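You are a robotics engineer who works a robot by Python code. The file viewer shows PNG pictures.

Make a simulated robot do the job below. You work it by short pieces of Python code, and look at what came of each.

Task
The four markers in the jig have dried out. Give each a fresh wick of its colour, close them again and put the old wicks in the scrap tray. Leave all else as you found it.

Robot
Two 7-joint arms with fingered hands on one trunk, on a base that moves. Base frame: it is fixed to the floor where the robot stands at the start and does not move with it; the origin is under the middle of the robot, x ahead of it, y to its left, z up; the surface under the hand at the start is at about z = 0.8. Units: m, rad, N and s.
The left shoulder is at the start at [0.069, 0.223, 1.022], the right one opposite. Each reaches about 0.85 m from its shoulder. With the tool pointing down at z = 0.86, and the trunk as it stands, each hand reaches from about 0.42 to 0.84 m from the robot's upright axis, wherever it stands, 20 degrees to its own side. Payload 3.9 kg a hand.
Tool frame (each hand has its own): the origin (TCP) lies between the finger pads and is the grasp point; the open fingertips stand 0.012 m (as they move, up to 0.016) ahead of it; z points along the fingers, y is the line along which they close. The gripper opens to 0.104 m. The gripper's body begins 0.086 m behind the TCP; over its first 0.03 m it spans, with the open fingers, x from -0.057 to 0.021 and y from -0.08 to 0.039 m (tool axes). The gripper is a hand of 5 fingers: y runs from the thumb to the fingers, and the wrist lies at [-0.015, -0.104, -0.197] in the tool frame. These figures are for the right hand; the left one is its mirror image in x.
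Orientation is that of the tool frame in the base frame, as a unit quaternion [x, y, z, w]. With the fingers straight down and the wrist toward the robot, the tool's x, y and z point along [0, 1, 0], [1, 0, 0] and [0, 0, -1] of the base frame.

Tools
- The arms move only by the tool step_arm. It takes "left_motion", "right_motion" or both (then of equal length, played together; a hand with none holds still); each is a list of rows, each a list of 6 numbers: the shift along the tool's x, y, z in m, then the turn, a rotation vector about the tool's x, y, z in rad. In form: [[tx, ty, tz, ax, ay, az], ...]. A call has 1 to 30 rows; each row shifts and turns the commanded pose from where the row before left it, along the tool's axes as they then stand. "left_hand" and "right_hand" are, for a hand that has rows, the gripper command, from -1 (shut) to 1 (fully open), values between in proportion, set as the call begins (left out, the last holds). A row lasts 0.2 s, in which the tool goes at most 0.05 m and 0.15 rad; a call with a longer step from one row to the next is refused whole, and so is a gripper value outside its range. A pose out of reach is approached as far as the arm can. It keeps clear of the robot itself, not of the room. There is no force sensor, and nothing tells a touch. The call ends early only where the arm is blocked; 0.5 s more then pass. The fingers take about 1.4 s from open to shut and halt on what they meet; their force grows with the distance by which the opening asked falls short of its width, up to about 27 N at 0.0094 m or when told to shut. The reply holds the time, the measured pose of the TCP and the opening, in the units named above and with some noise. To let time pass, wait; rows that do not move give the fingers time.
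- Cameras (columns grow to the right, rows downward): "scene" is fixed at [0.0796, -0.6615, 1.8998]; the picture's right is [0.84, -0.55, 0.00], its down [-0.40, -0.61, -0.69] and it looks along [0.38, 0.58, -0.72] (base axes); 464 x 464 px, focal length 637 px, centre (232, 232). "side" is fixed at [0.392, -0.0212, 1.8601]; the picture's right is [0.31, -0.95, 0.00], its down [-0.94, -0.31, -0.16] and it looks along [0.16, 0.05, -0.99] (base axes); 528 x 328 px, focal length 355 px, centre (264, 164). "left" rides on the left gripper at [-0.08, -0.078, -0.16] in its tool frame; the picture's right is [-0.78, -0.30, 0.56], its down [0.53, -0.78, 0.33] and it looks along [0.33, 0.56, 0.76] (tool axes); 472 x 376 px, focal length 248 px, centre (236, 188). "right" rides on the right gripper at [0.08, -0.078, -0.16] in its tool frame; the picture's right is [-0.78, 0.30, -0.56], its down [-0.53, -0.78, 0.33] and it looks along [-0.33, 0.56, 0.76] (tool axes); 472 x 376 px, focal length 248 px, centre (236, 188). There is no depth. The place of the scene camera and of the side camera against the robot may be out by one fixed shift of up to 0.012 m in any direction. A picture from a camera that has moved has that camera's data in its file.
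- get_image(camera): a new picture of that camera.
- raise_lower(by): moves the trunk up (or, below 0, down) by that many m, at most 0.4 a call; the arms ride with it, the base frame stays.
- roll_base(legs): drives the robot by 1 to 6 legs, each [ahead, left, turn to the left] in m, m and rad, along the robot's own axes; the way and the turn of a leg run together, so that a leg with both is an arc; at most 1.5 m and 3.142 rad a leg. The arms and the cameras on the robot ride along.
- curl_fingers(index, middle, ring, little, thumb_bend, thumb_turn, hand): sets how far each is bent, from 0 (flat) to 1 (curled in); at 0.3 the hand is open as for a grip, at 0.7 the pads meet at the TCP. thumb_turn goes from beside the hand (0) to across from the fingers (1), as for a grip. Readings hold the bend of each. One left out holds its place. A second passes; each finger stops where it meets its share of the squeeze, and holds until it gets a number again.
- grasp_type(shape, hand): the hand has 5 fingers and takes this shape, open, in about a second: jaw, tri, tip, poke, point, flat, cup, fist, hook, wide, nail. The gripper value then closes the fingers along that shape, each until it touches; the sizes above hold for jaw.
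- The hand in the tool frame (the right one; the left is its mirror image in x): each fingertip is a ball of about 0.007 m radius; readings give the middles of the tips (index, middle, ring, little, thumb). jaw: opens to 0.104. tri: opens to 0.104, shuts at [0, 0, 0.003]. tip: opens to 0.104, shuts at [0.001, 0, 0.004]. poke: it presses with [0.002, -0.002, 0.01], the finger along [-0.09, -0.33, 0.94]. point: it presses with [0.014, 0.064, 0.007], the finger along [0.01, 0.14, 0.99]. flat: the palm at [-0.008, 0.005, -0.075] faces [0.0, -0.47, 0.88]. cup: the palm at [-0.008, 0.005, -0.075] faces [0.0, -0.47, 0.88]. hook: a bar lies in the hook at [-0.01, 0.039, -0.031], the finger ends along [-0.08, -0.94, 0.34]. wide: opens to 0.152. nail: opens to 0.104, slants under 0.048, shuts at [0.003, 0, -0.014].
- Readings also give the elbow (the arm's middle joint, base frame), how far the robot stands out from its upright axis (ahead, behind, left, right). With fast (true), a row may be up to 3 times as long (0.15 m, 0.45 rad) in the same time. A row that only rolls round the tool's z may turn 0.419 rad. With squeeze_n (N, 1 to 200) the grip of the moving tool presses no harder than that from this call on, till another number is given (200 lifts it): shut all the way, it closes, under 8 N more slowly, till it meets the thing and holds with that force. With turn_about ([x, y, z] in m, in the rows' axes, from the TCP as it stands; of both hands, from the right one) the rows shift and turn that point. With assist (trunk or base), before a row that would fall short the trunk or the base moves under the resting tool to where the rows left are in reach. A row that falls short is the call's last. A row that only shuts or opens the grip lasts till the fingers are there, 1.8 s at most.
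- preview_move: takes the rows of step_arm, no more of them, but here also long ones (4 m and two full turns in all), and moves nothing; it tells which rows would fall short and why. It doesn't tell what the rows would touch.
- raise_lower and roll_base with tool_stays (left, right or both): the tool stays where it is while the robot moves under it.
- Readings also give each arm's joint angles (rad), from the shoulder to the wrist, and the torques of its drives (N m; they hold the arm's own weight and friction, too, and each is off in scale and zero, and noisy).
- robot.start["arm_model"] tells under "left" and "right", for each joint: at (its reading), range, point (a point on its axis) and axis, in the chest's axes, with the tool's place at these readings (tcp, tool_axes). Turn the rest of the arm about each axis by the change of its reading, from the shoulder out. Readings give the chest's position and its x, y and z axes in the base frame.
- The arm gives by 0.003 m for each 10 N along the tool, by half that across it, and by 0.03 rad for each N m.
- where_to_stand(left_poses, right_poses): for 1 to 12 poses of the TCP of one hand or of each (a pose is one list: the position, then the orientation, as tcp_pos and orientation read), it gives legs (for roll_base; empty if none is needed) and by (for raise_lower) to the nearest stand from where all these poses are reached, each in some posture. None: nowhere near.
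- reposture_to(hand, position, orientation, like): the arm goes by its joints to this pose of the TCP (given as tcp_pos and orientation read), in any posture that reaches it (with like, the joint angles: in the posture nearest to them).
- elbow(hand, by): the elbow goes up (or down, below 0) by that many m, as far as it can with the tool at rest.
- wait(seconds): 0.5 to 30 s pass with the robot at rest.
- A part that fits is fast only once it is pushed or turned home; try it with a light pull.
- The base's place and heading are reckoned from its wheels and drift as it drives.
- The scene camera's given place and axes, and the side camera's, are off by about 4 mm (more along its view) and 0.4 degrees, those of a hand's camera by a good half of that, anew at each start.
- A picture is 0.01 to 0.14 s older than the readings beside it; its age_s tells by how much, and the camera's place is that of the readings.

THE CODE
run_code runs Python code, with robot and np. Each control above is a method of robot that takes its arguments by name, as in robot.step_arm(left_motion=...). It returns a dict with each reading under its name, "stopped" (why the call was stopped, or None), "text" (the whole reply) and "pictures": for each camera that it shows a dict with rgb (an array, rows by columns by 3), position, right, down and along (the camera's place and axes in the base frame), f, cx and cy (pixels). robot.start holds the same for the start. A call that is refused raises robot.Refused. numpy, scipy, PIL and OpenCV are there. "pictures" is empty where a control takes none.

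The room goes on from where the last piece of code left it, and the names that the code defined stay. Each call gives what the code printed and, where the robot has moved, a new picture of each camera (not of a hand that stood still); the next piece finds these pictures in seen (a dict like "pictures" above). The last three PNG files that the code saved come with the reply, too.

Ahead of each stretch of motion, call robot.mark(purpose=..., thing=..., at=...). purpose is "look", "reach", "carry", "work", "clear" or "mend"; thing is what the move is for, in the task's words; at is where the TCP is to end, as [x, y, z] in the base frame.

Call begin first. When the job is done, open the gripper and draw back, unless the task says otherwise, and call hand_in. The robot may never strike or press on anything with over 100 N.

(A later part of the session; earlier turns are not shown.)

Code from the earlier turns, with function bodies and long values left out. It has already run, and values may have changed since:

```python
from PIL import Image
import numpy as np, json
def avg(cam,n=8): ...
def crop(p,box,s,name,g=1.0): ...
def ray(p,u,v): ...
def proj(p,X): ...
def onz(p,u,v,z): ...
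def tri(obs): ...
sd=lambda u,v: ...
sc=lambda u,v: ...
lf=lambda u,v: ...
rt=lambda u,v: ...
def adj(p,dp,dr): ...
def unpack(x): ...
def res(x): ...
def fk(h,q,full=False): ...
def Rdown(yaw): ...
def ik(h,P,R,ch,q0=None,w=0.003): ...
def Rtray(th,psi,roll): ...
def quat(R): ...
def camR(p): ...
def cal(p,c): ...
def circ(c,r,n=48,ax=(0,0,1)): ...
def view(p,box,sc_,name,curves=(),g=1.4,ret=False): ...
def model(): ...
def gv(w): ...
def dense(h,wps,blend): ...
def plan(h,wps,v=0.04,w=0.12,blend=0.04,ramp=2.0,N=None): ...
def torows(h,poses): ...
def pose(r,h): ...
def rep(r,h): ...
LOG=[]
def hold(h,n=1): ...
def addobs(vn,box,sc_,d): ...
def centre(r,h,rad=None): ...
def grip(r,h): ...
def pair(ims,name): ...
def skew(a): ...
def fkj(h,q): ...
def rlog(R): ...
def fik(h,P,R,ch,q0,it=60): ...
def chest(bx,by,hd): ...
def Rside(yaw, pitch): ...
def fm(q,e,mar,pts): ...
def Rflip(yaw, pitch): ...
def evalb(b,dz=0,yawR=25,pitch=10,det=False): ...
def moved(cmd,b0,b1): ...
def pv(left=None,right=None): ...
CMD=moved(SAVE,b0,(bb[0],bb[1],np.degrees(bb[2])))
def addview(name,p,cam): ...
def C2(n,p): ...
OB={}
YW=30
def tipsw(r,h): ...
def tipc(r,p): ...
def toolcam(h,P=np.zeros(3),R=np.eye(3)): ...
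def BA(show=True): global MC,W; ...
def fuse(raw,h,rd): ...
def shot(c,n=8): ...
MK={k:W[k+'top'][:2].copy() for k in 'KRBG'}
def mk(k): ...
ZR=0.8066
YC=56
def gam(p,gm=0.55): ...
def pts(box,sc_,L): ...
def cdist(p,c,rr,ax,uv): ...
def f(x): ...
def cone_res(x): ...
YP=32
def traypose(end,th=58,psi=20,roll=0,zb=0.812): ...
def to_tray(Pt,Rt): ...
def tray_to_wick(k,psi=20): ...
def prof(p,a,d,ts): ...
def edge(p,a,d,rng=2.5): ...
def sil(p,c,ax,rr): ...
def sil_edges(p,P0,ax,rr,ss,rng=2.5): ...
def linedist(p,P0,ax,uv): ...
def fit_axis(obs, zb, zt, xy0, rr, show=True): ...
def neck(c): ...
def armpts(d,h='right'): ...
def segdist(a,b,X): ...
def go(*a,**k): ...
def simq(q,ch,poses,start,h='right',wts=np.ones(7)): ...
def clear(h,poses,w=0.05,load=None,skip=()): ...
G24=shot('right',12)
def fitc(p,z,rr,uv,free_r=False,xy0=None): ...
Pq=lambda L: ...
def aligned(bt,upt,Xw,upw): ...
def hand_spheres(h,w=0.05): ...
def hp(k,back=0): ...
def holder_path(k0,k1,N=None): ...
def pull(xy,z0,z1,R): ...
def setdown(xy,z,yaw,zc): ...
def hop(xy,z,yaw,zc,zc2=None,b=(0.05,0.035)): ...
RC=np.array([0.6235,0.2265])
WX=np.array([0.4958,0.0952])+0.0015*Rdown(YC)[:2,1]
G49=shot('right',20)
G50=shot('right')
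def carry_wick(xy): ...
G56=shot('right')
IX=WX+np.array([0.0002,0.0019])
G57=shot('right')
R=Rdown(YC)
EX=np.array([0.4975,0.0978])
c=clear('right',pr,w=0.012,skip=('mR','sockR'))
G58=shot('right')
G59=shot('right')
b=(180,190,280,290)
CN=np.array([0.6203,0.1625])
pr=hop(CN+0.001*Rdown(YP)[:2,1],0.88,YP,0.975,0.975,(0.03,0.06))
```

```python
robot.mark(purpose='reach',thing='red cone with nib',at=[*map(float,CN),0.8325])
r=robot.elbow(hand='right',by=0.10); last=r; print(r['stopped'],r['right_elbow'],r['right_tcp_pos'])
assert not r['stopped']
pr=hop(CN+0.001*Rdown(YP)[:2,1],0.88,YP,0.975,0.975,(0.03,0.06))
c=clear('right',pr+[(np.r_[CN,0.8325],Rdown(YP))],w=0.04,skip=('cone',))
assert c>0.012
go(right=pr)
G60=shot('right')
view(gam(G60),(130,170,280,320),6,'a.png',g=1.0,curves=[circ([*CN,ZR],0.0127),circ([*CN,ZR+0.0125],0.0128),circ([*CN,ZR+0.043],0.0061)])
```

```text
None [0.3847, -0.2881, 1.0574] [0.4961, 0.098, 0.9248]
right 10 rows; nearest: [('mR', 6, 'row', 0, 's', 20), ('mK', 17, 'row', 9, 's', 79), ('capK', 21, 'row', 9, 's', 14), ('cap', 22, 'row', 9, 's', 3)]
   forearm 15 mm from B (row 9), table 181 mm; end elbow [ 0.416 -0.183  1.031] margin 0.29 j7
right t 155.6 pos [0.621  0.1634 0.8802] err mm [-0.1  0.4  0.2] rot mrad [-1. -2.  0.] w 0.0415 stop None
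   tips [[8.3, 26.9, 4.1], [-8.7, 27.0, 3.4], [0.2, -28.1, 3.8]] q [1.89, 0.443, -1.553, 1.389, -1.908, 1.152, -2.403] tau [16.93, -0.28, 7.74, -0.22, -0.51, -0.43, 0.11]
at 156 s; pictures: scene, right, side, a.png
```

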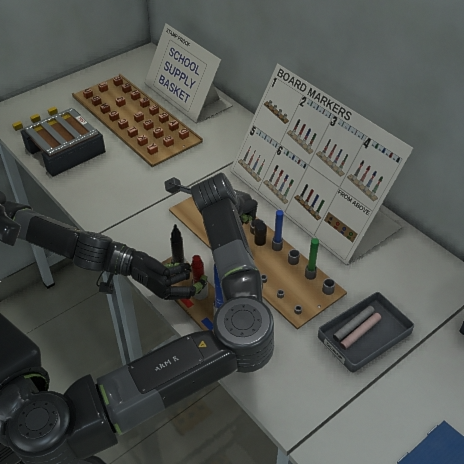

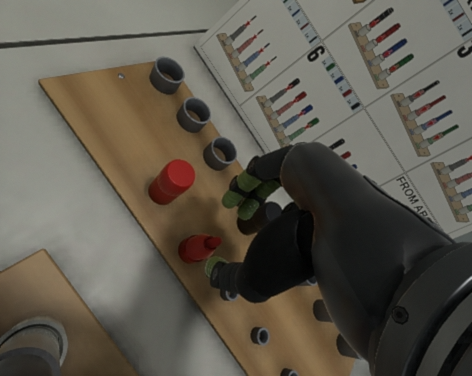

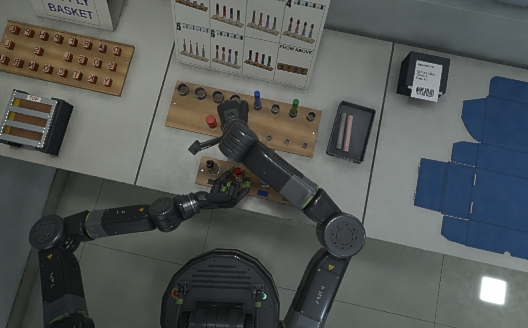

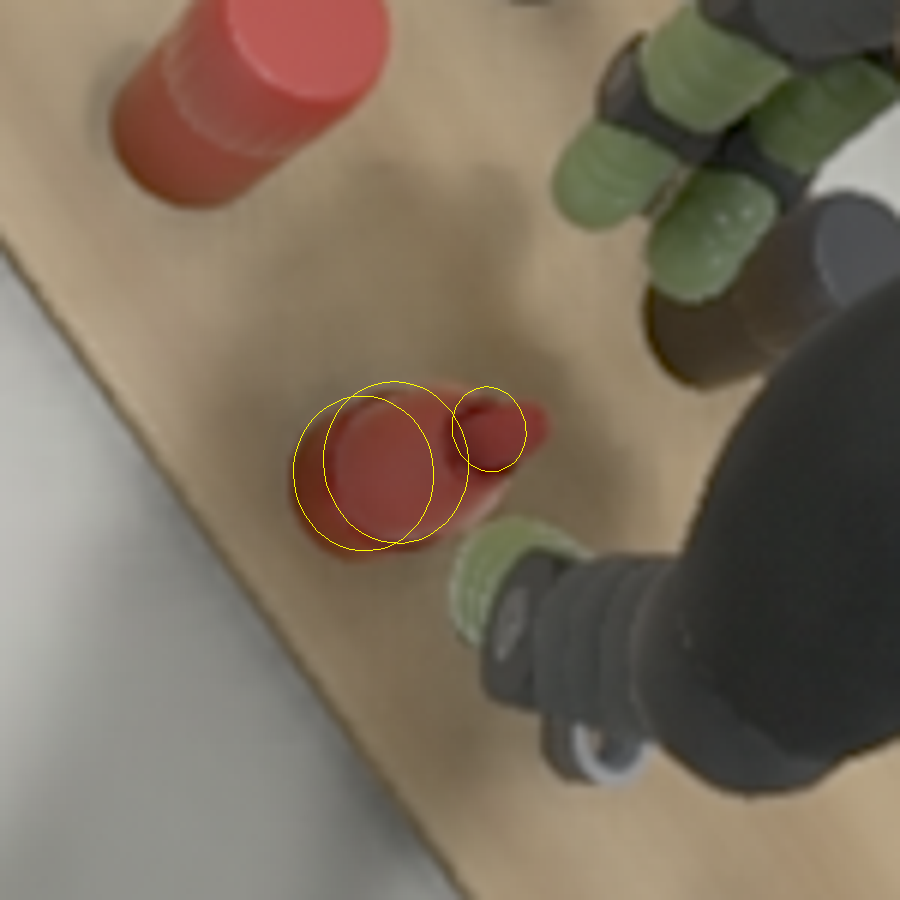

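```python
T=G60['tool']; p,R=CMD['right']; zt=0.8802-ZR
sk,_,e=fitc(T,zt,0.0127,pts((130,170),6,[(290,470),(297,515),(325,550),(360,562),(400,556),(308,420),(345,396)])); print(sk,e)
tp_=onz(T,130+487/6,170+440/6,zt-0.043); print(tp_)
c_=0.5*(sk+tp_[:2])
CX=(p+R@np.r_[c_-[0,-0.001],0])[:2]; print(CX)
view(gam(T),(160,210,240,290),10,'a.png',g=1.0,curves=[circ([*c_,zt],0.0127),circ([*c_,zt-0.0125],0.0128),circ([*c_,zt-0.043],0.0061)])
pr=[(np.r_[CX,z],R) for z in (0.872,0.856,0.842,0.835,0.8325)]
clear('right',pr,w=0.04,skip=('cone',))
print(last['right_elbow'])
for i,(c,r) in enumerate(LOG):
    if 'right_elbow' in r and c['right'][0][2]<0.85: print(i,np.round(c['right'][0],4),r['right_elbow'],r['right_joint angles'],r['right_joint torques'],r['stopped'])
```

```text
[-0.0003 -0.0022] 1.4386554173581068
[-0.0008 -0.0024  0.0306]
[0.6203 0.1619]
right 5 rows; nearest: [('mK', 17, 'row', 4, 's', 79), ('capK', 21, 'row', 4, 's', 14), ('table', 22, 'row', 4, 's', 0), ('cap', 22, 'row', 4, 's', 3)]
   forearm 19 mm from B (row 4), table 184 mm; end elbow [ 0.416 -0.184  1.033] margin 0.60 j7
[0.4156, -0.1841, 1.0551]
11 [0.64  0.212 0.846] [0.4124, -0.1212, 1.0052] [1.714, 0.262, -1.374, 1.166, -2.098, 1.196, -2.45] [18.74, -0.38, 8.01, 0.83, -0.35, -0.42, 0.14] None
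16 [0.634  0.155  0.8305] [0.4148, -0.184, 0.9884] [1.674, 0.445, -1.353, 1.36, -2.093, 1.18, -2.484] [8.91, -0.54, 4.4, 0.72, -0.17, -0.65, 0.11] None
17 [0.634 0.155 0.834] [0.4144, -0.1813, 0.9934] [1.677, 0.443, -1.351, 1.358, -2.087, 1.187, -2.485] [14.72, -0.06, 6.6, 1.19, -0.36, -0.51, 0.17] None
38 [0.6385 0.1518 0.8325] [0.414, -0.1691, 0.9778] [1.611, 0.412, -1.131, 1.347, -2.176, 1.311, -2.576] [17.8, 0.26, 7.51, 2.26, -0.34, -0.55, 0.13] stopped in row 4 (right hand): the arm was blocked; the commanded pose is now the measured one
39 [0.6385 0.1518 0.8325] [0.4139, -0.173, 0.979] [1.611, 0.412, -1.131, 1.347, -2.175, 1.311, -2.578] [17.63, -1.1, 7.62, 1.98, -0.28, -0.57, 0.16] None
41 [0.6384 0.1521 0.8325] [0.4141, -0.185, 1.0538] [1.883, 0.454, -1.712, 1.342, -1.874, 0.981, -2.409] [17.73, -0.22, 8.21, -0.48, -0.36, -0.54, 0.16] None
42 [0.6384 0.1521 0.8325] [0.4141, -0.185, 1.0538] [1.883, 0.456, -1.712, 1.342, -1.874, 0.981, -2.409] [17.74, -0.68, 8.89, -0.62, -0.33, -0.5, 0.2] None
53 [0.626  0.222  0.8445] [0.4151, -0.1221, 1.0675] [1.918, 0.251, -1.731, 1.206, -1.869, 1.025, -2.304] [18.86, -0.23, 7.59, -1.03, -0.41, -0.31, 0.14] None
54 [0.626  0.222  0.8445] [0.4104, -0.1171, 1.0621] [1.92, 0.251, -1.731, 1.206, -1.868, 1.025, -2.304] [18.53, -0.54, 7.26, -1.31, -0.36, -0.47, 0.07] None
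58 [0.622  0.16   0.8322] [0.4107, -0.1846, 1.05] [1.888, 0.454, -1.705, 1.407, -1.913, 1.004, -2.337] [16.02, -0.56, 7.02, -1.4, -0.37, -0.14, 0.02] None
59 [0.622  0.16   0.8322] [0.4128, -0.1827, 1.0516] [1.887, 0.454, -1.707, 1.407, -1.913, 1.004, -2.337] [17.64, -0.65, 8.45, -0.14, -0.39, -0.49, 0.07] None
at 156 s; pictures: a.png
```

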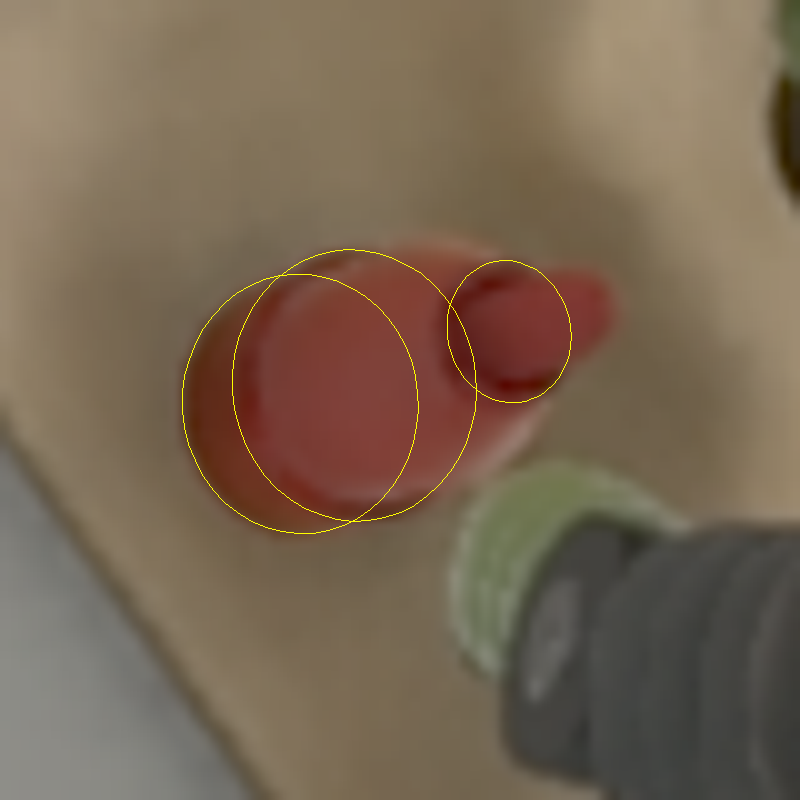

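```python
robot.mark(purpose='reach',thing='red cone with nib',at=[*map(float,CX),0.8325])
go(right=pr)
G61=shot('right')
b=(180,190,280,290)
pair([view(gam(G24),b,7,'',g=1.0,ret=True),view(gam(G61),b,7,'',g=1.0,ret=True)],'a.png')
```

```text
right t 157.1 pos [0.6199 0.1623 0.8321] err mm [-0.4  0.4 -0.4] rot mrad [-1. -2.  0.] w 0.0415 stop None
   tips [[8.3, 26.9, 4.1], [-8.7, 27.0, 3.4], [0.2, -28.1, 3.8]] q [1.829, 0.452, -1.609, 1.407, -1.969, 1.07, -2.356] tau [17.28, -1.15, 8.23, -0.07, -0.3, -0.46, 0.03]
at 157 s; pictures: scene, right, side, a.png
```

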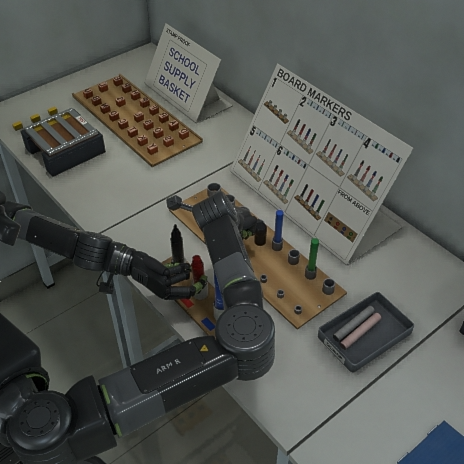

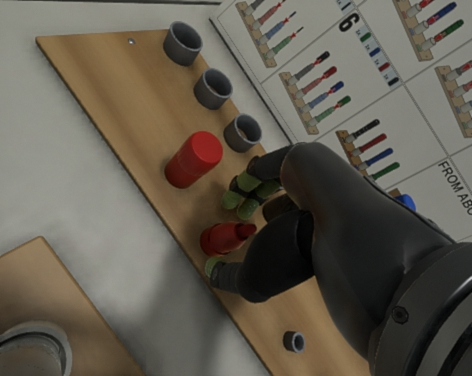

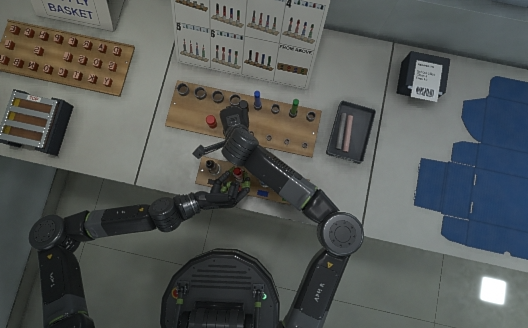

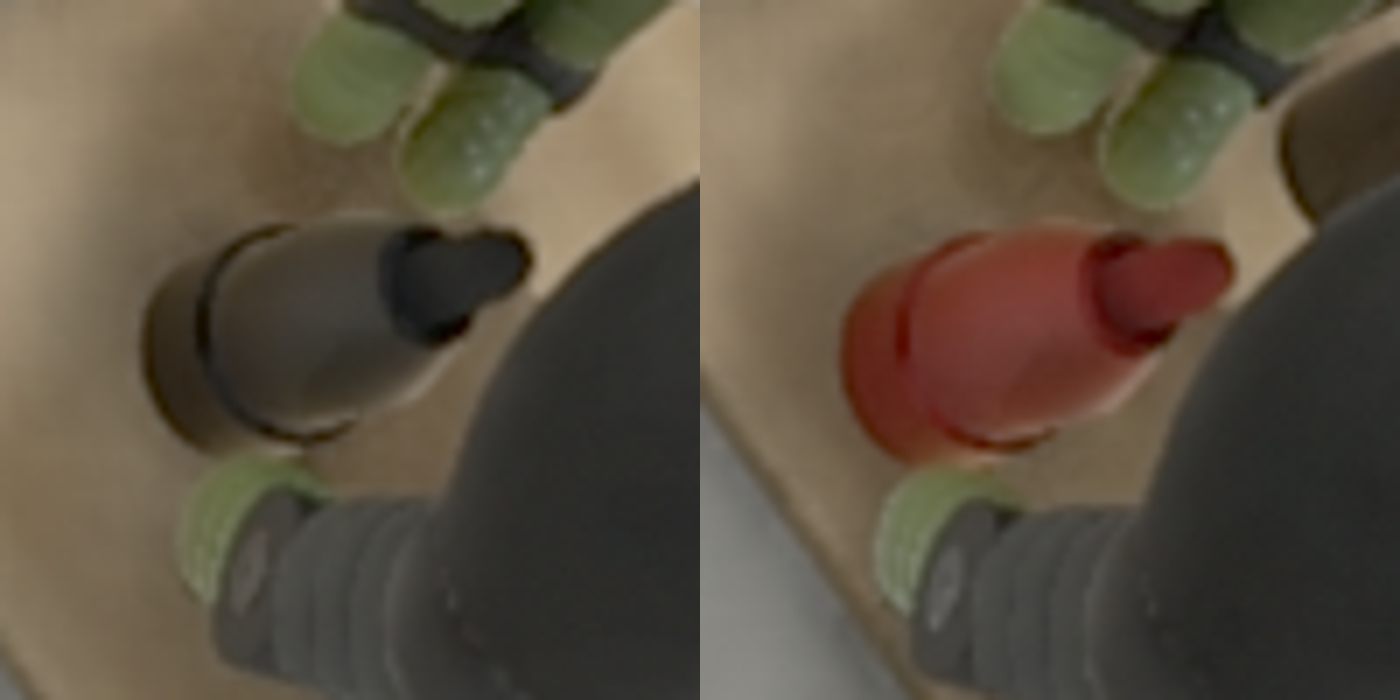

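```python
go(right=hold('right'),rh=-1,sq=7); grip(last,'right')
G62=shot('right')
assert 0.009<last['right_width']<0.022
OB.pop('cone')
BX=np.array([0.4982,0.0972])
def carry_up(xy,z,yaw,zc,z0=(0.005,0.016)):
    p,R=CMD['right']; up=[(p+[0,0,d],R) for d in z0]
    sv=CMD['right']; CMD['right']=list(up[-1])
    b=plan('right',[((*p[:2],zc),None),((*xy,zc),Rdown(yaw)),((*xy,z),None)],blend=[0.07,min(0.03,0.9*(zc-z))],ramp=1.5); CMD['right']=sv
    return up+b
pr=carry_up(BX,0.962,YC,0.99)
c=clear('right',pr,w=0.02,load=(.026,.0127)); assert c>0.012
robot.mark(purpose='carry',thing='red cone with nib',at=[*map(float,BX),0.931])
go(right=pr); grip(last,'right')
G63=shot('right'); S63=shot('scene')
b=(170,190,270,290)
pair([view(gam(G62),b,7,'',g=1.0,ret=True),view(gam(G63),b,7,'',g=1.0,ret=True)],'a.png')
```

```text
right t 158.9 pos [0.6198 0.1618 0.8319] err mm [-0.5 -0.1 -0.6] rot mrad [-1. -2.  0.] w 0.018 stop None
   tips [[7.7, 15.0, 3.8], [-7.9, 14.1, 3.5], [0.4, -16.0, 1.9]] q [1.829, 0.452, -1.609, 1.408, -1.969, 1.07, -2.354] tau [16.92, -0.92, 8.09, 0.12, -0.32, -0.43, 0.07]
   centre in tool mm [0.7 0.3] dia 18.6 world [0.6202 0.1627 0.8325]
right 11 rows; nearest: [('mR', 3, 'row', 10, 's', 91), ('table', 3, 'row', 0, 's', 91), ('mK', 19, 'row', 0, 's', 79), ('cap', 22, 'row', 0, 's', 3)]
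   forearm 24 mm from B (row 0), table 189 mm; end elbow [ 0.384 -0.28   1.081] margin 0.29 j7
right t 161.5 pos [0.4972 0.0979 0.9606] err mm [-1.   0.7 -1.4] rot mrad [ 5. -4. -3.] w 0.0172 stop None
   tips [[8.6, 13.4, 2.2], [-9.0, 14.1, 3.7], [0.4, -16.1, 3.2]] q [1.997, 0.759, -1.403, 1.855, -1.604, 1.237, -2.688] tau [13.59, -2.52, 7.95, -1.07, -0.12, -0.6, 0.12]
   centre in tool mm [-0.7  0.1] dia 18.5 world [0.4989 0.0969 0.962 ]
at 162 s; pictures: scene, right, side, a.png
```

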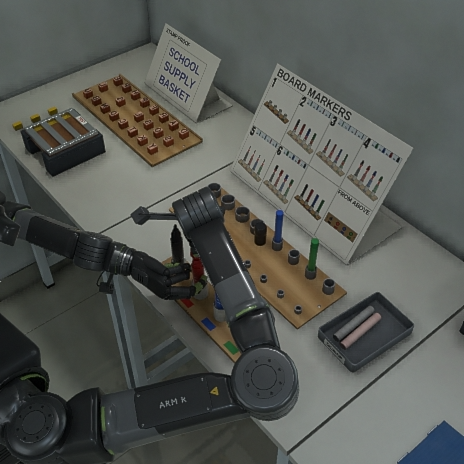

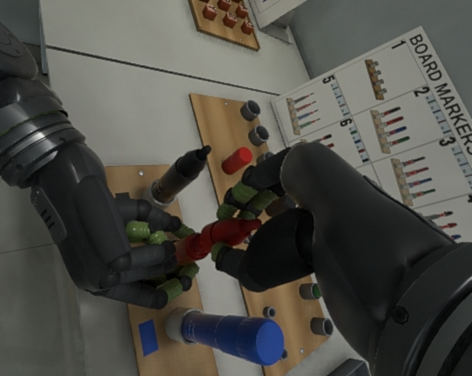

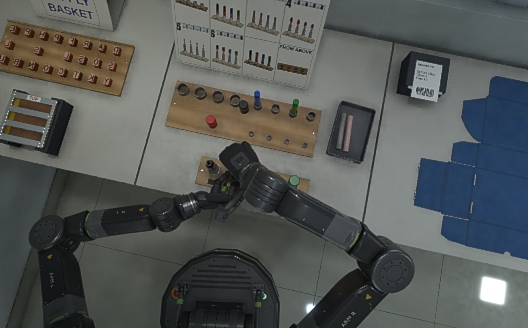

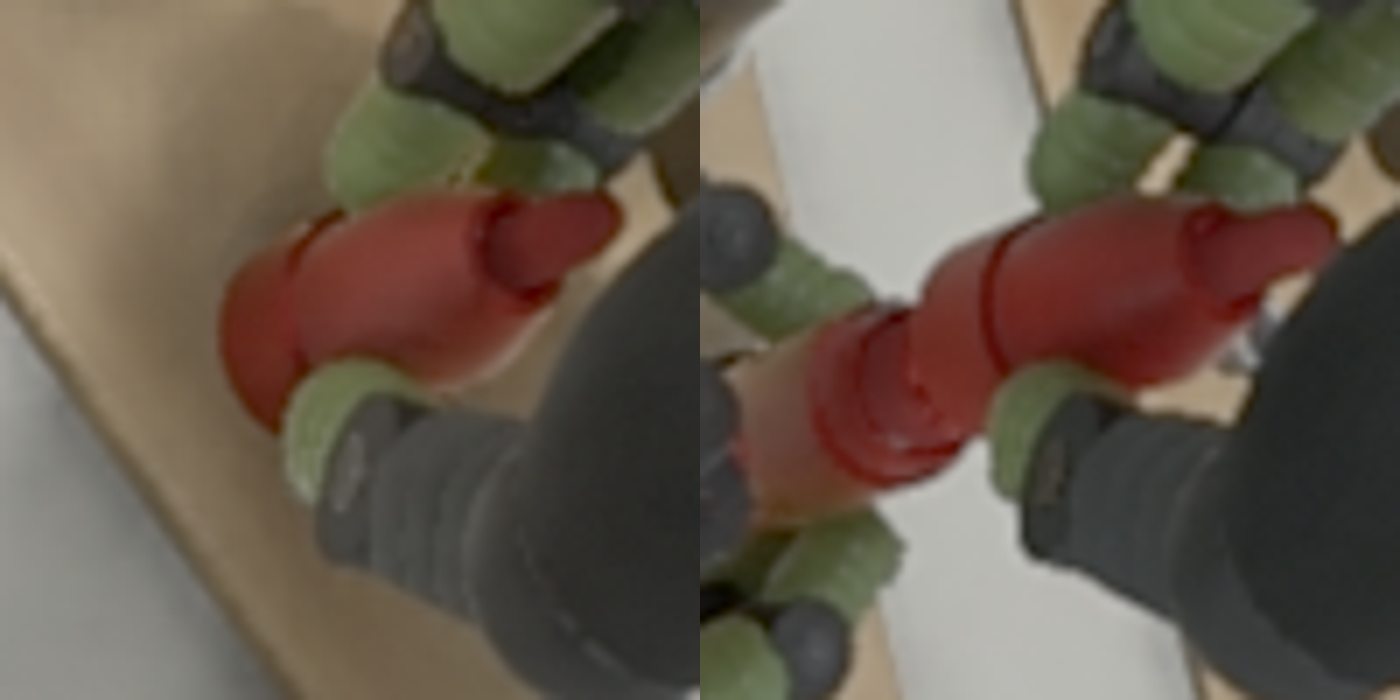

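```python
T=G63['tool']; bx=(170,190)
def P7(L): return pts(bx,7,[(u-700,v) for u,v in L])
zs=0.9606-0.905
sk,_,e1=fitc(T,0.0255,0.0127,P7([(922,300),(913,335),(915,370),(930,405),(955,430),(935,270),(960,250)]))
le,_,e2=fitc(T,0.013,0.0122,P7([(985,280),(990,320),(1003,360),(1000,245),(1025,228)]))
to,_,e3=fitc(T,-0.0175,0.0061,P7([(1183,250),(1190,222),(1212,206),(1196,288),(1230,310),(1262,305)]))
sh,_,e4=fitc(T,zs,0.0123,P7([(808,390),(816,350),(840,318),(822,440),(850,474),(890,489),(930,477)]))
print(sk,le,to,sh,e1,e2,e3,e4)
a=np.asarray(T['rgb']).astype(float); q=dict(T); q['rgb']=np.dstack([a[...,0]*2.2]*3)
cv=[circ([*sk,0.0255],0.0127),circ([*le,0.013],0.0122),circ([*to,-0.0175],0.0061),circ([*sh,zs],0.0123)]
b=(178,208,268,268)
im=Image.new('RGB',(1170,1560)); im.paste(view(q,b,13,'',g=1.0,ret=True),(0,0)); im.paste(view(q,b,13,'',g=1.0,ret=True,curves=cv),(0,780)); im.save('a.png')
p,R=CMD['right']; print(p+R@np.r_[sh,zs], p+R@np.r_[sk,0.0255])
```

```text
[ 0.0005 -0.0001] [-0.0012  0.0028] [-0.0015  0.0029] [ 0.0006 -0.0015] 0.40901753455685264 0.6158481008405274 0.6183732894196551 0.28992838634794077
[0.4969 0.0963 0.9064] [0.4977 0.0974 0.9365]
at 162 s; pictures: a.png
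```

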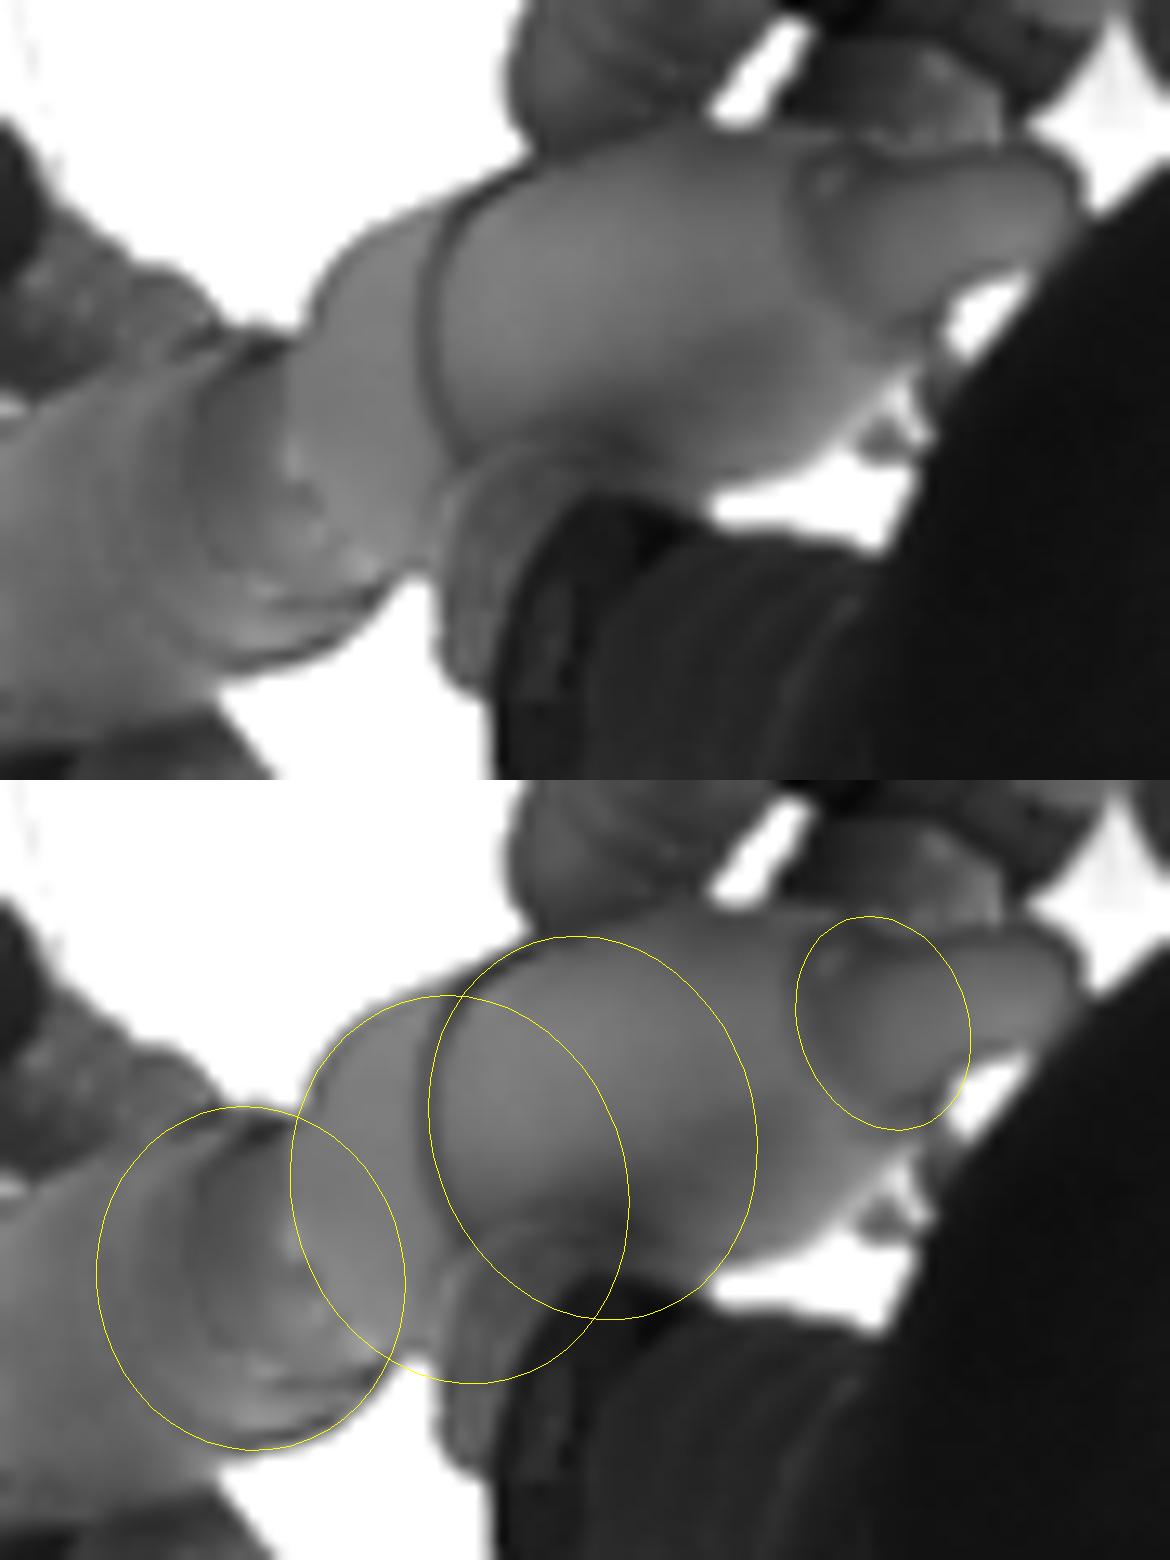

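```python
p,R=CMD['right']; Xs=p+R@np.r_[sh,zs]
bt=np.r_[sk+[-0.0002,0.0003],0.0255]; upt=np.r_[(to-sk)*0.8,-0.043]
fc=aligned(bt,upt,Xs,(0,0,1))
pr=[fc(z) for z in (0.935,0.929,0.921,0.914,0.9105)]
c=clear('right',pr,w=0.02,skip=('mR',)); assert c>0.012
go(right=pr)
G64=shot('right')
b=(170,190,270,290)
pair([view(gam(G63),b,7,'',g=1.0,ret=True),view(gam(G64),b,7,'',g=1.0,ret=True)],'a.png')
```

```text
right 5 rows; nearest: [('mB', 23, 'row', 4, 's', 59), ('mK', 28, 'row', 4, 's', 4), ('sockR', 76, 'row', 4, 's', 20), ('sockK', 86, 'row', 4, 's', 0)]
   forearm 124 mm from G (row 4), table 224 mm; end elbow [ 0.379 -0.294  1.066] margin 0.34 j7
right t 162.8 pos [0.4953 0.0959 0.9338] err mm [-0.1  0.6 -2.1] rot mrad [-0. -3.  0.] w 0.0172 stop None
   tips [[8.6, 13.4, 2.2], [-9.0, 14.1, 3.7], [0.4, -16.1, 3.2]] q [1.948, 0.803, -1.424, 1.953, -1.724, 1.164, -2.639] tau [13.49, -0.91, 8.69, -1.14, -0.28, -0.8, 0.18]
at 163 s; pictures: scene, right, side, a.png
```

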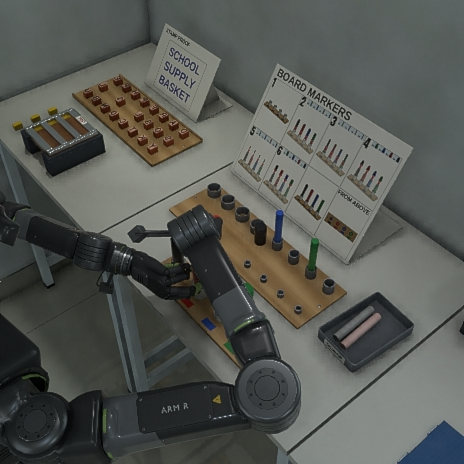

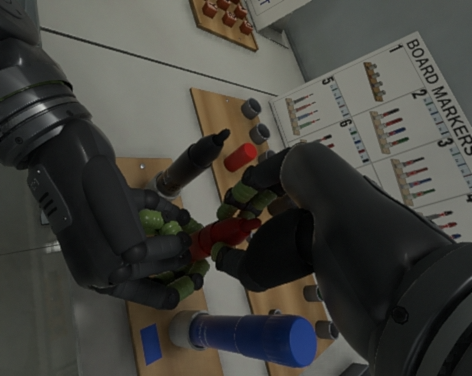

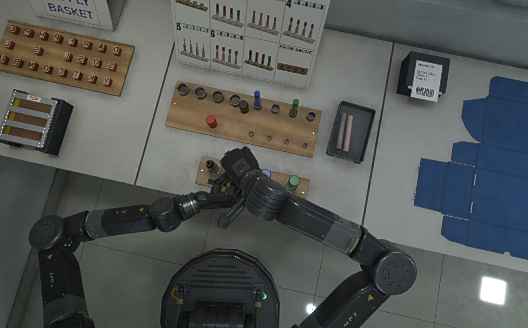

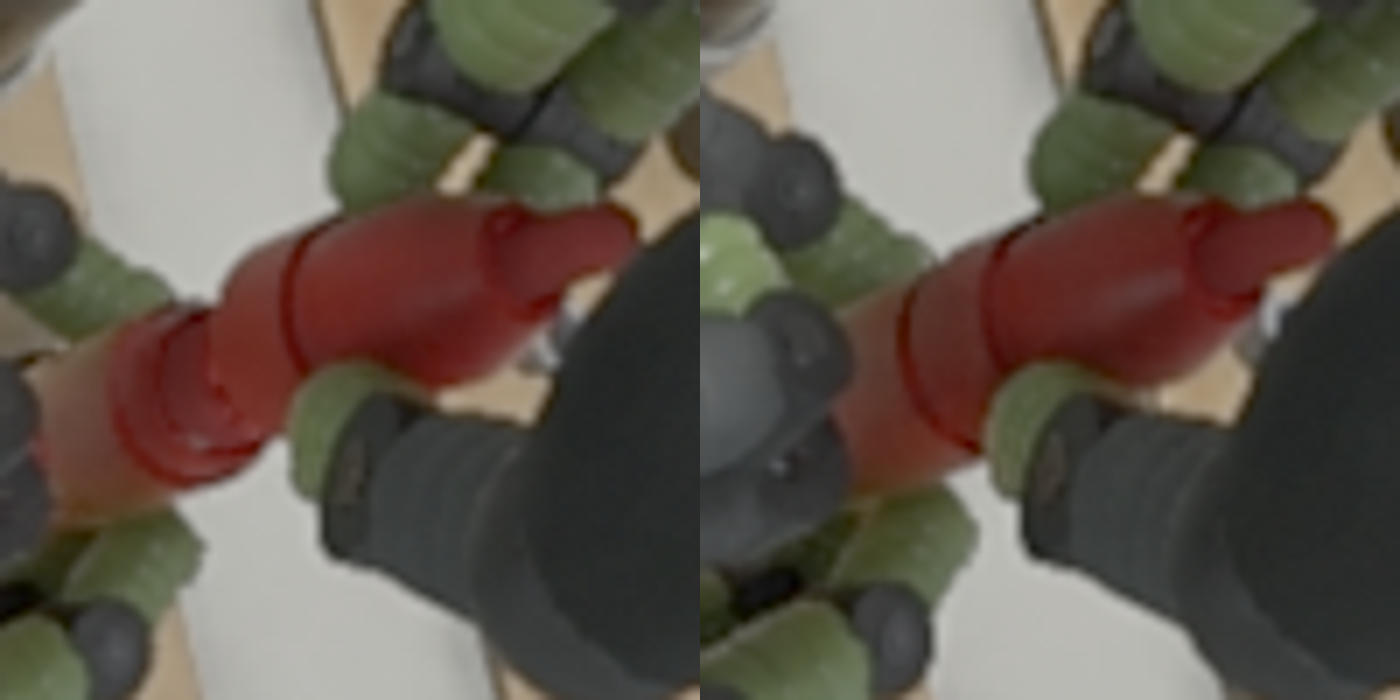

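```python
robot.mark(purpose='work',thing='red cone with nib',at=[float(x) for x in fc(0.905)[0]])
go(right=[fc(z) for z in (0.909,0.9065,0.904,0.902,0.9005)],rh=-1,sq=16)
G65=shot('right')
b=(170,190,270,290)
pair([view(gam(G64),b,7,'',g=1.0,ret=True),view(gam(G65),b,7,'',g=1.0,ret=True)],'a.png')
```

```text
right t 164.0 pos [0.4949 0.0959 0.9299] err mm [-0.5  0.6  4. ] rot mrad [ 6. -9.  1.] w 0.0159 stop None
   tips [[8.0, 12.9, 4.7], [-10.0, 13.1, 3.2], [-0.6, -14.9, 2.1]] q [1.934, 0.806, -1.428, 1.96, -1.742, 1.152, -2.635] tau [9.24, -1.31, 4.23, -0.15, 0.06, 0.08, 0.13]
at 164 s; pictures: scene, right, side, a.png
```

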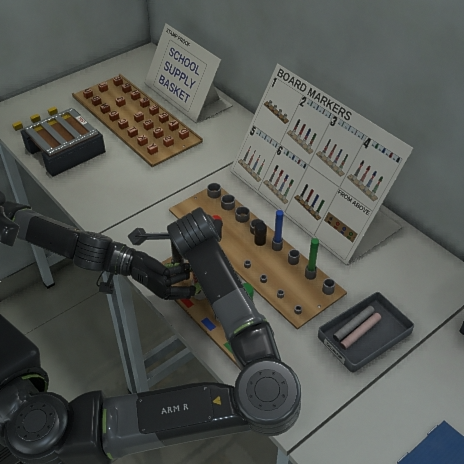

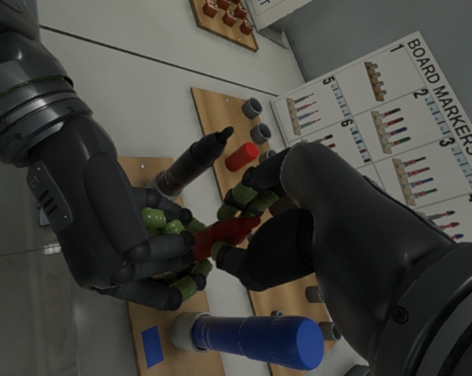

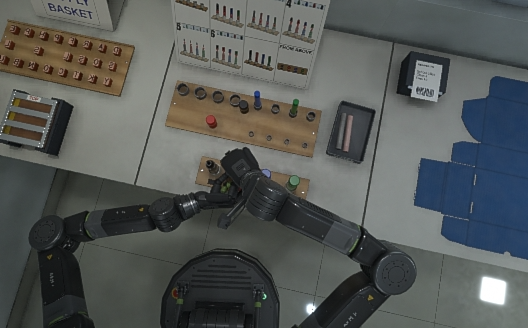

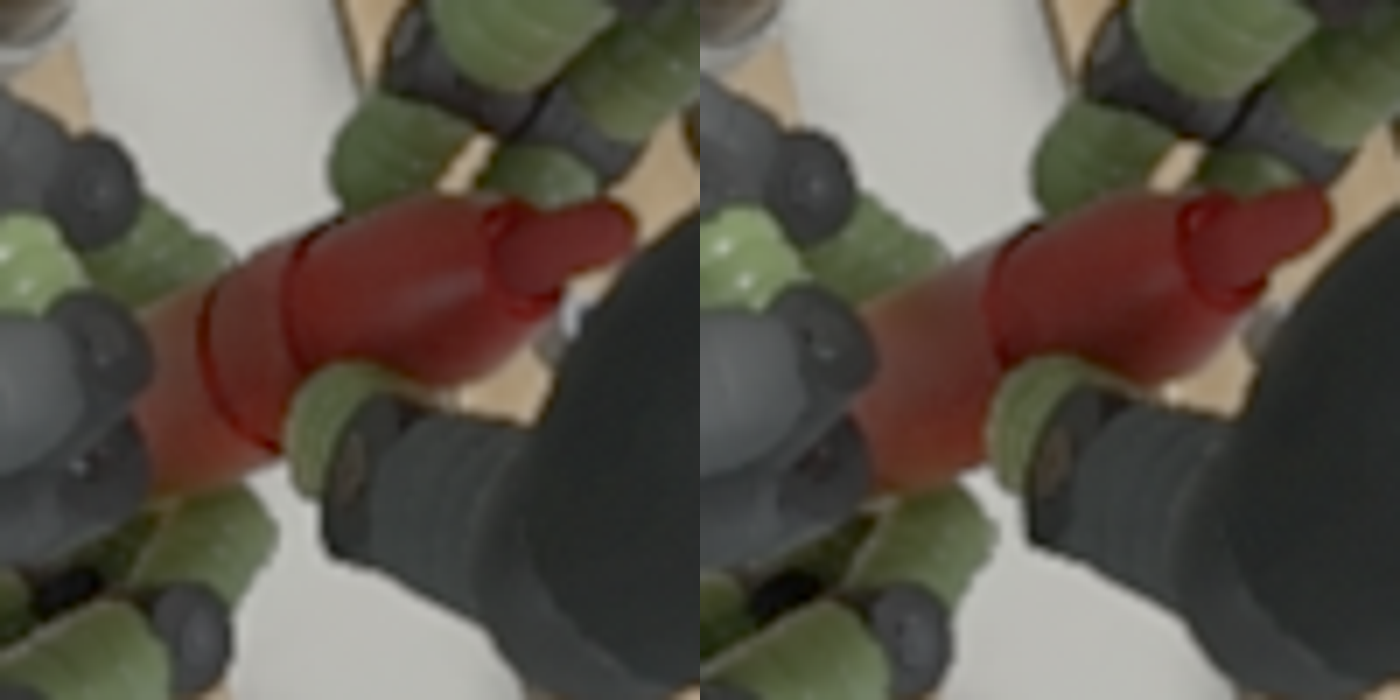

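```python
go(right=[fc(z) for z in (0.906,0.9098)])
G66=shot('right'); rep(last,'left')
b=(170,190,270,290)
pair([view(gam(G65),b,7,'',g=1.0,ret=True),view(gam(G66),b,7,'',g=1.0,ret=True)],'a.png')
```

```text
right t 164.8 pos [0.4949 0.095  0.9329] err mm [-0.5 -0.3 -2.3] rot mrad [-0. -3.  0.] w 0.0151 stop None
   tips [[9.2, 13.9, 4.4], [-8.4, 14.1, 4.2], [0.1, -14.7, 2.7]] q [1.941, 0.805, -1.422, 1.957, -1.728, 1.164, -2.639] tau [15.33, -1.03, 9.99, -1.47, -0.5, -1.04, 0.15]
left t 164.8 pos [0.496  0.0943 0.8722] err mm [ 1.  -1.3  1.3] rot mrad [-6.  4.  5.] w 0.0209 stop None
   tips [[-8.6, 17.9, 3.9], [8.9, 17.2, 3.9], [0.0, -18.7, 2.8]] q [1.323, 0.541, -1.375, 2.005, 0.368, -0.368, -0.63] tau [11.52, 2.29, 5.26, 2.86, -0.02, 0.17, 0.05]
at 165 s; pictures: scene, side, a.png
```

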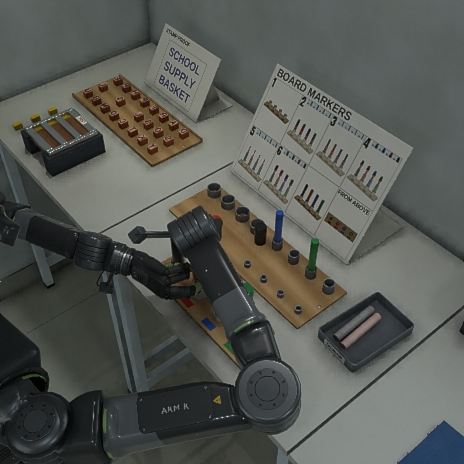

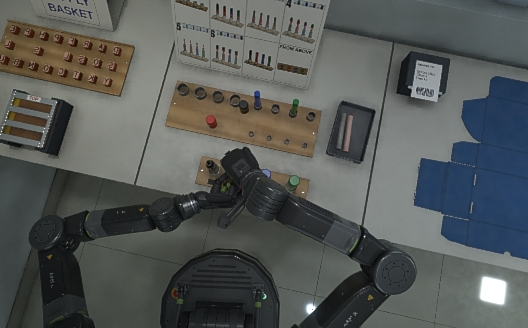

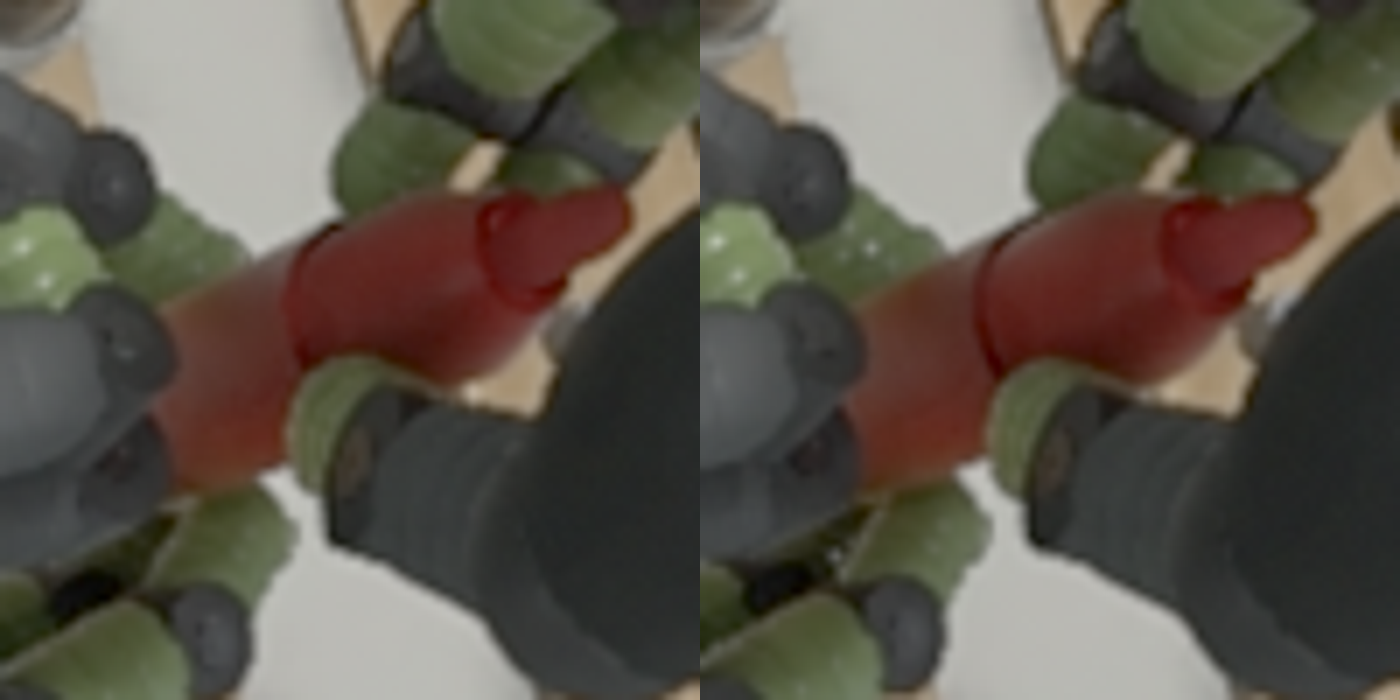

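```python
go(right=[fc(0.907)],quiet=True)
robot.mark(purpose='clear',thing='red cone with nib',at=[float(x) for x in fc(0.907)[0]])
go(right=hold('right'),rh=gv(0.046),quiet=True)
G67=shot('right')
OB['mR']=(*MK['R'],0.008,0.963)
cx=RC+0.001*Rdown(YW)[:2,1]
p,R=CMD['right']
pr=plan('right',[((*(p[:2]+[0.001,0.001]),1.0),Rdown(YC)),((*cx,0.995),Rdown(YW)),((*cx,0.885),None)],blend=[0.028,0.06])
c=clear('right',pr+[(np.r_[cx,0.846],Rdown(YW))],w=0.046,skip=('cap',)); assert c>0.012
robot.mark(purpose='reach',thing='red cap',at=[*map(float,cx),0.846])
go(right=pr)
G68=shot('right')
pair([view(gam(G67),(170,190,270,290),7,'',g=1.0,ret=True),view(gam(G68),(160,190,260,290),7,'',g=1.0,ret=True,curves=[circ([*RC,0.860],0.012),circ([*RC,ZR],0.0135)])],'a.png')
```

```text
right 12 rows; nearest: [('mR', 7, 'row', 0, 's', 42), ('mB', 23, 'row', 0, 's', 59), ('mK', 25, 'row', 0, 's', 4), ('L3', 29, 'row', 11, 's', 10)]
   forearm 31 mm from G (row 11), table 196 mm; end elbow [ 0.416 -0.114  1.046] margin 0.29 j7
right t 169.7 pos [0.6229 0.2255 0.884 ] err mm [-1.5 -1.5 -1. ] rot mrad [ 3.  1. -0.] w 0.0466 stop None
   tips [[9.3, 29.9, 4.4], [-8.7, 29.9, 4.7], [0.8, -30.8, 3.2]] q [1.895, 0.243, -1.576, 1.178, -1.909, 1.143, -2.37] tau [17.95, -0.19, 7.54, -0.77, -0.36, -0.53, 0.08]
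at 170 s; pictures: scene, right, side, a.png
```

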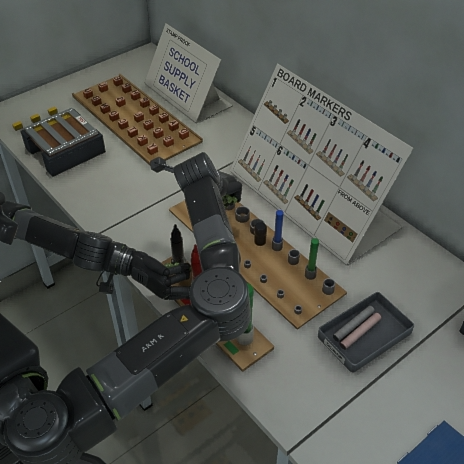

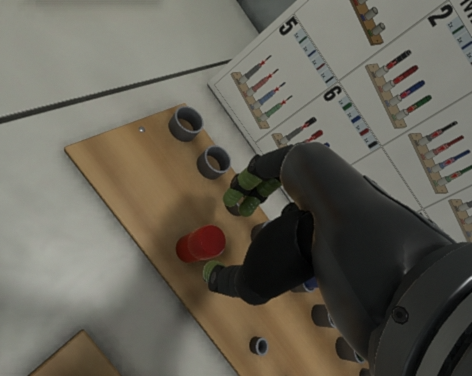

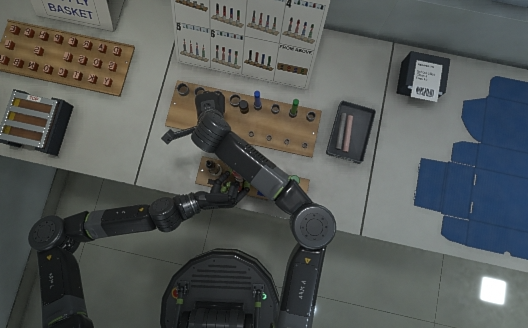

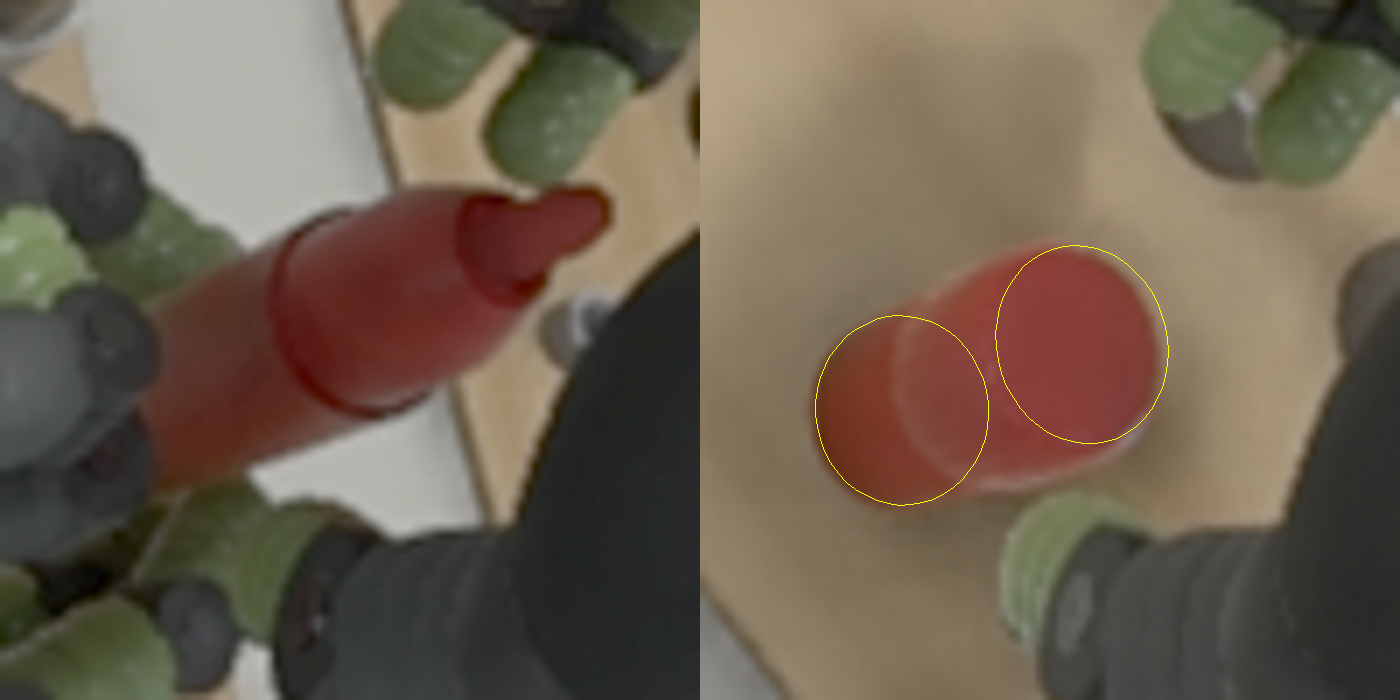

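```python
T=G68['tool']; bx=(160,190); zt=0.884-ZR
cb,_,e1=fitc(T,zt,0.0137,P7([(812,405),(822,352),(850,322),(828,468),(868,500),(910,508)]))
ct=onz(T,160+(1076-700)/7,190+345/7,0.884-0.860); print(cb,e1,ct)
c_=0.5*(cb+ct[:2]); p,R=CMD['right']
cx=(p+R@np.r_[c_-[0,-0.0005],0])[:2]; print(cx)
pr=[(np.r_[cx,z],R) for z in (0.877,0.862,0.851,0.847)]
c=clear('right',pr,w=0.046,skip=('cap',)); assert c>0.012
robot.mark(purpose='reach',thing='red cap',at=[*map(float,cx),0.847])
go(right=pr)
G69=shot('right')
go(right=hold('right'),rh=-1,sq=9); grip(last,'right')
G70=shot('right')
b=(170,190,270,290)
pair([view(gam(G69),b,7,'',g=1.0,ret=True),view(gam(G70),b,7,'',g=1.0,ret=True)],'a.png')
```

```text
[ 0.0009 -0.0002] 0.5247781352590033 [ 0.0012 -0.0008  0.024 ]
[0.6239 0.2279]
right 4 rows; nearest: [('L3', 30, 'row', 3, 's', 10), ('mK', 36, 'row', 3, 's', 72), ('table', 36, 'row', 3, 's', 0), ('L2', 46, 'row', 3, 's', 1)]
   forearm 26 mm from G (row 3), table 191 mm; end elbow [ 0.417 -0.115  1.041] margin 0.64 j7
right t 171.0 pos [0.623  0.229  0.8484] err mm [-0.9  1.1  1.4] rot mrad [ 4. -0.  2.] w 0.0466 stop None
   tips [[9.3, 29.9, 4.4], [-8.7, 29.9, 4.7], [0.8, -30.8, 3.2]] q [1.841, 0.244, -1.606, 1.196, -1.958, 1.093, -2.328] tau [17.97, 0.19, 7.6, 0.03, -0.52, -0.48, 0.12]
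right t 172.6 pos [0.623  0.229  0.8482] err mm [-0.9  1.1  1.2] rot mrad [ 2. -1.  2.] w 0.0219 stop None
   tips [[8.9, 13.4, 3.4], [-8.2, 17.5, 4.0], [-0.3, -22.8, 2.6]] q [1.841, 0.244, -1.606, 1.196, -1.96, 1.093, -2.328] tau [18.04, -0.68, 7.79, -0.35, -0.37, -0.45, 0.08]
   centre in tool mm [-4.  -2.6] dia 27.1 world [0.6236 0.2232 0.847 ]
at 173 s; pictures: scene, right, side, a.png
```

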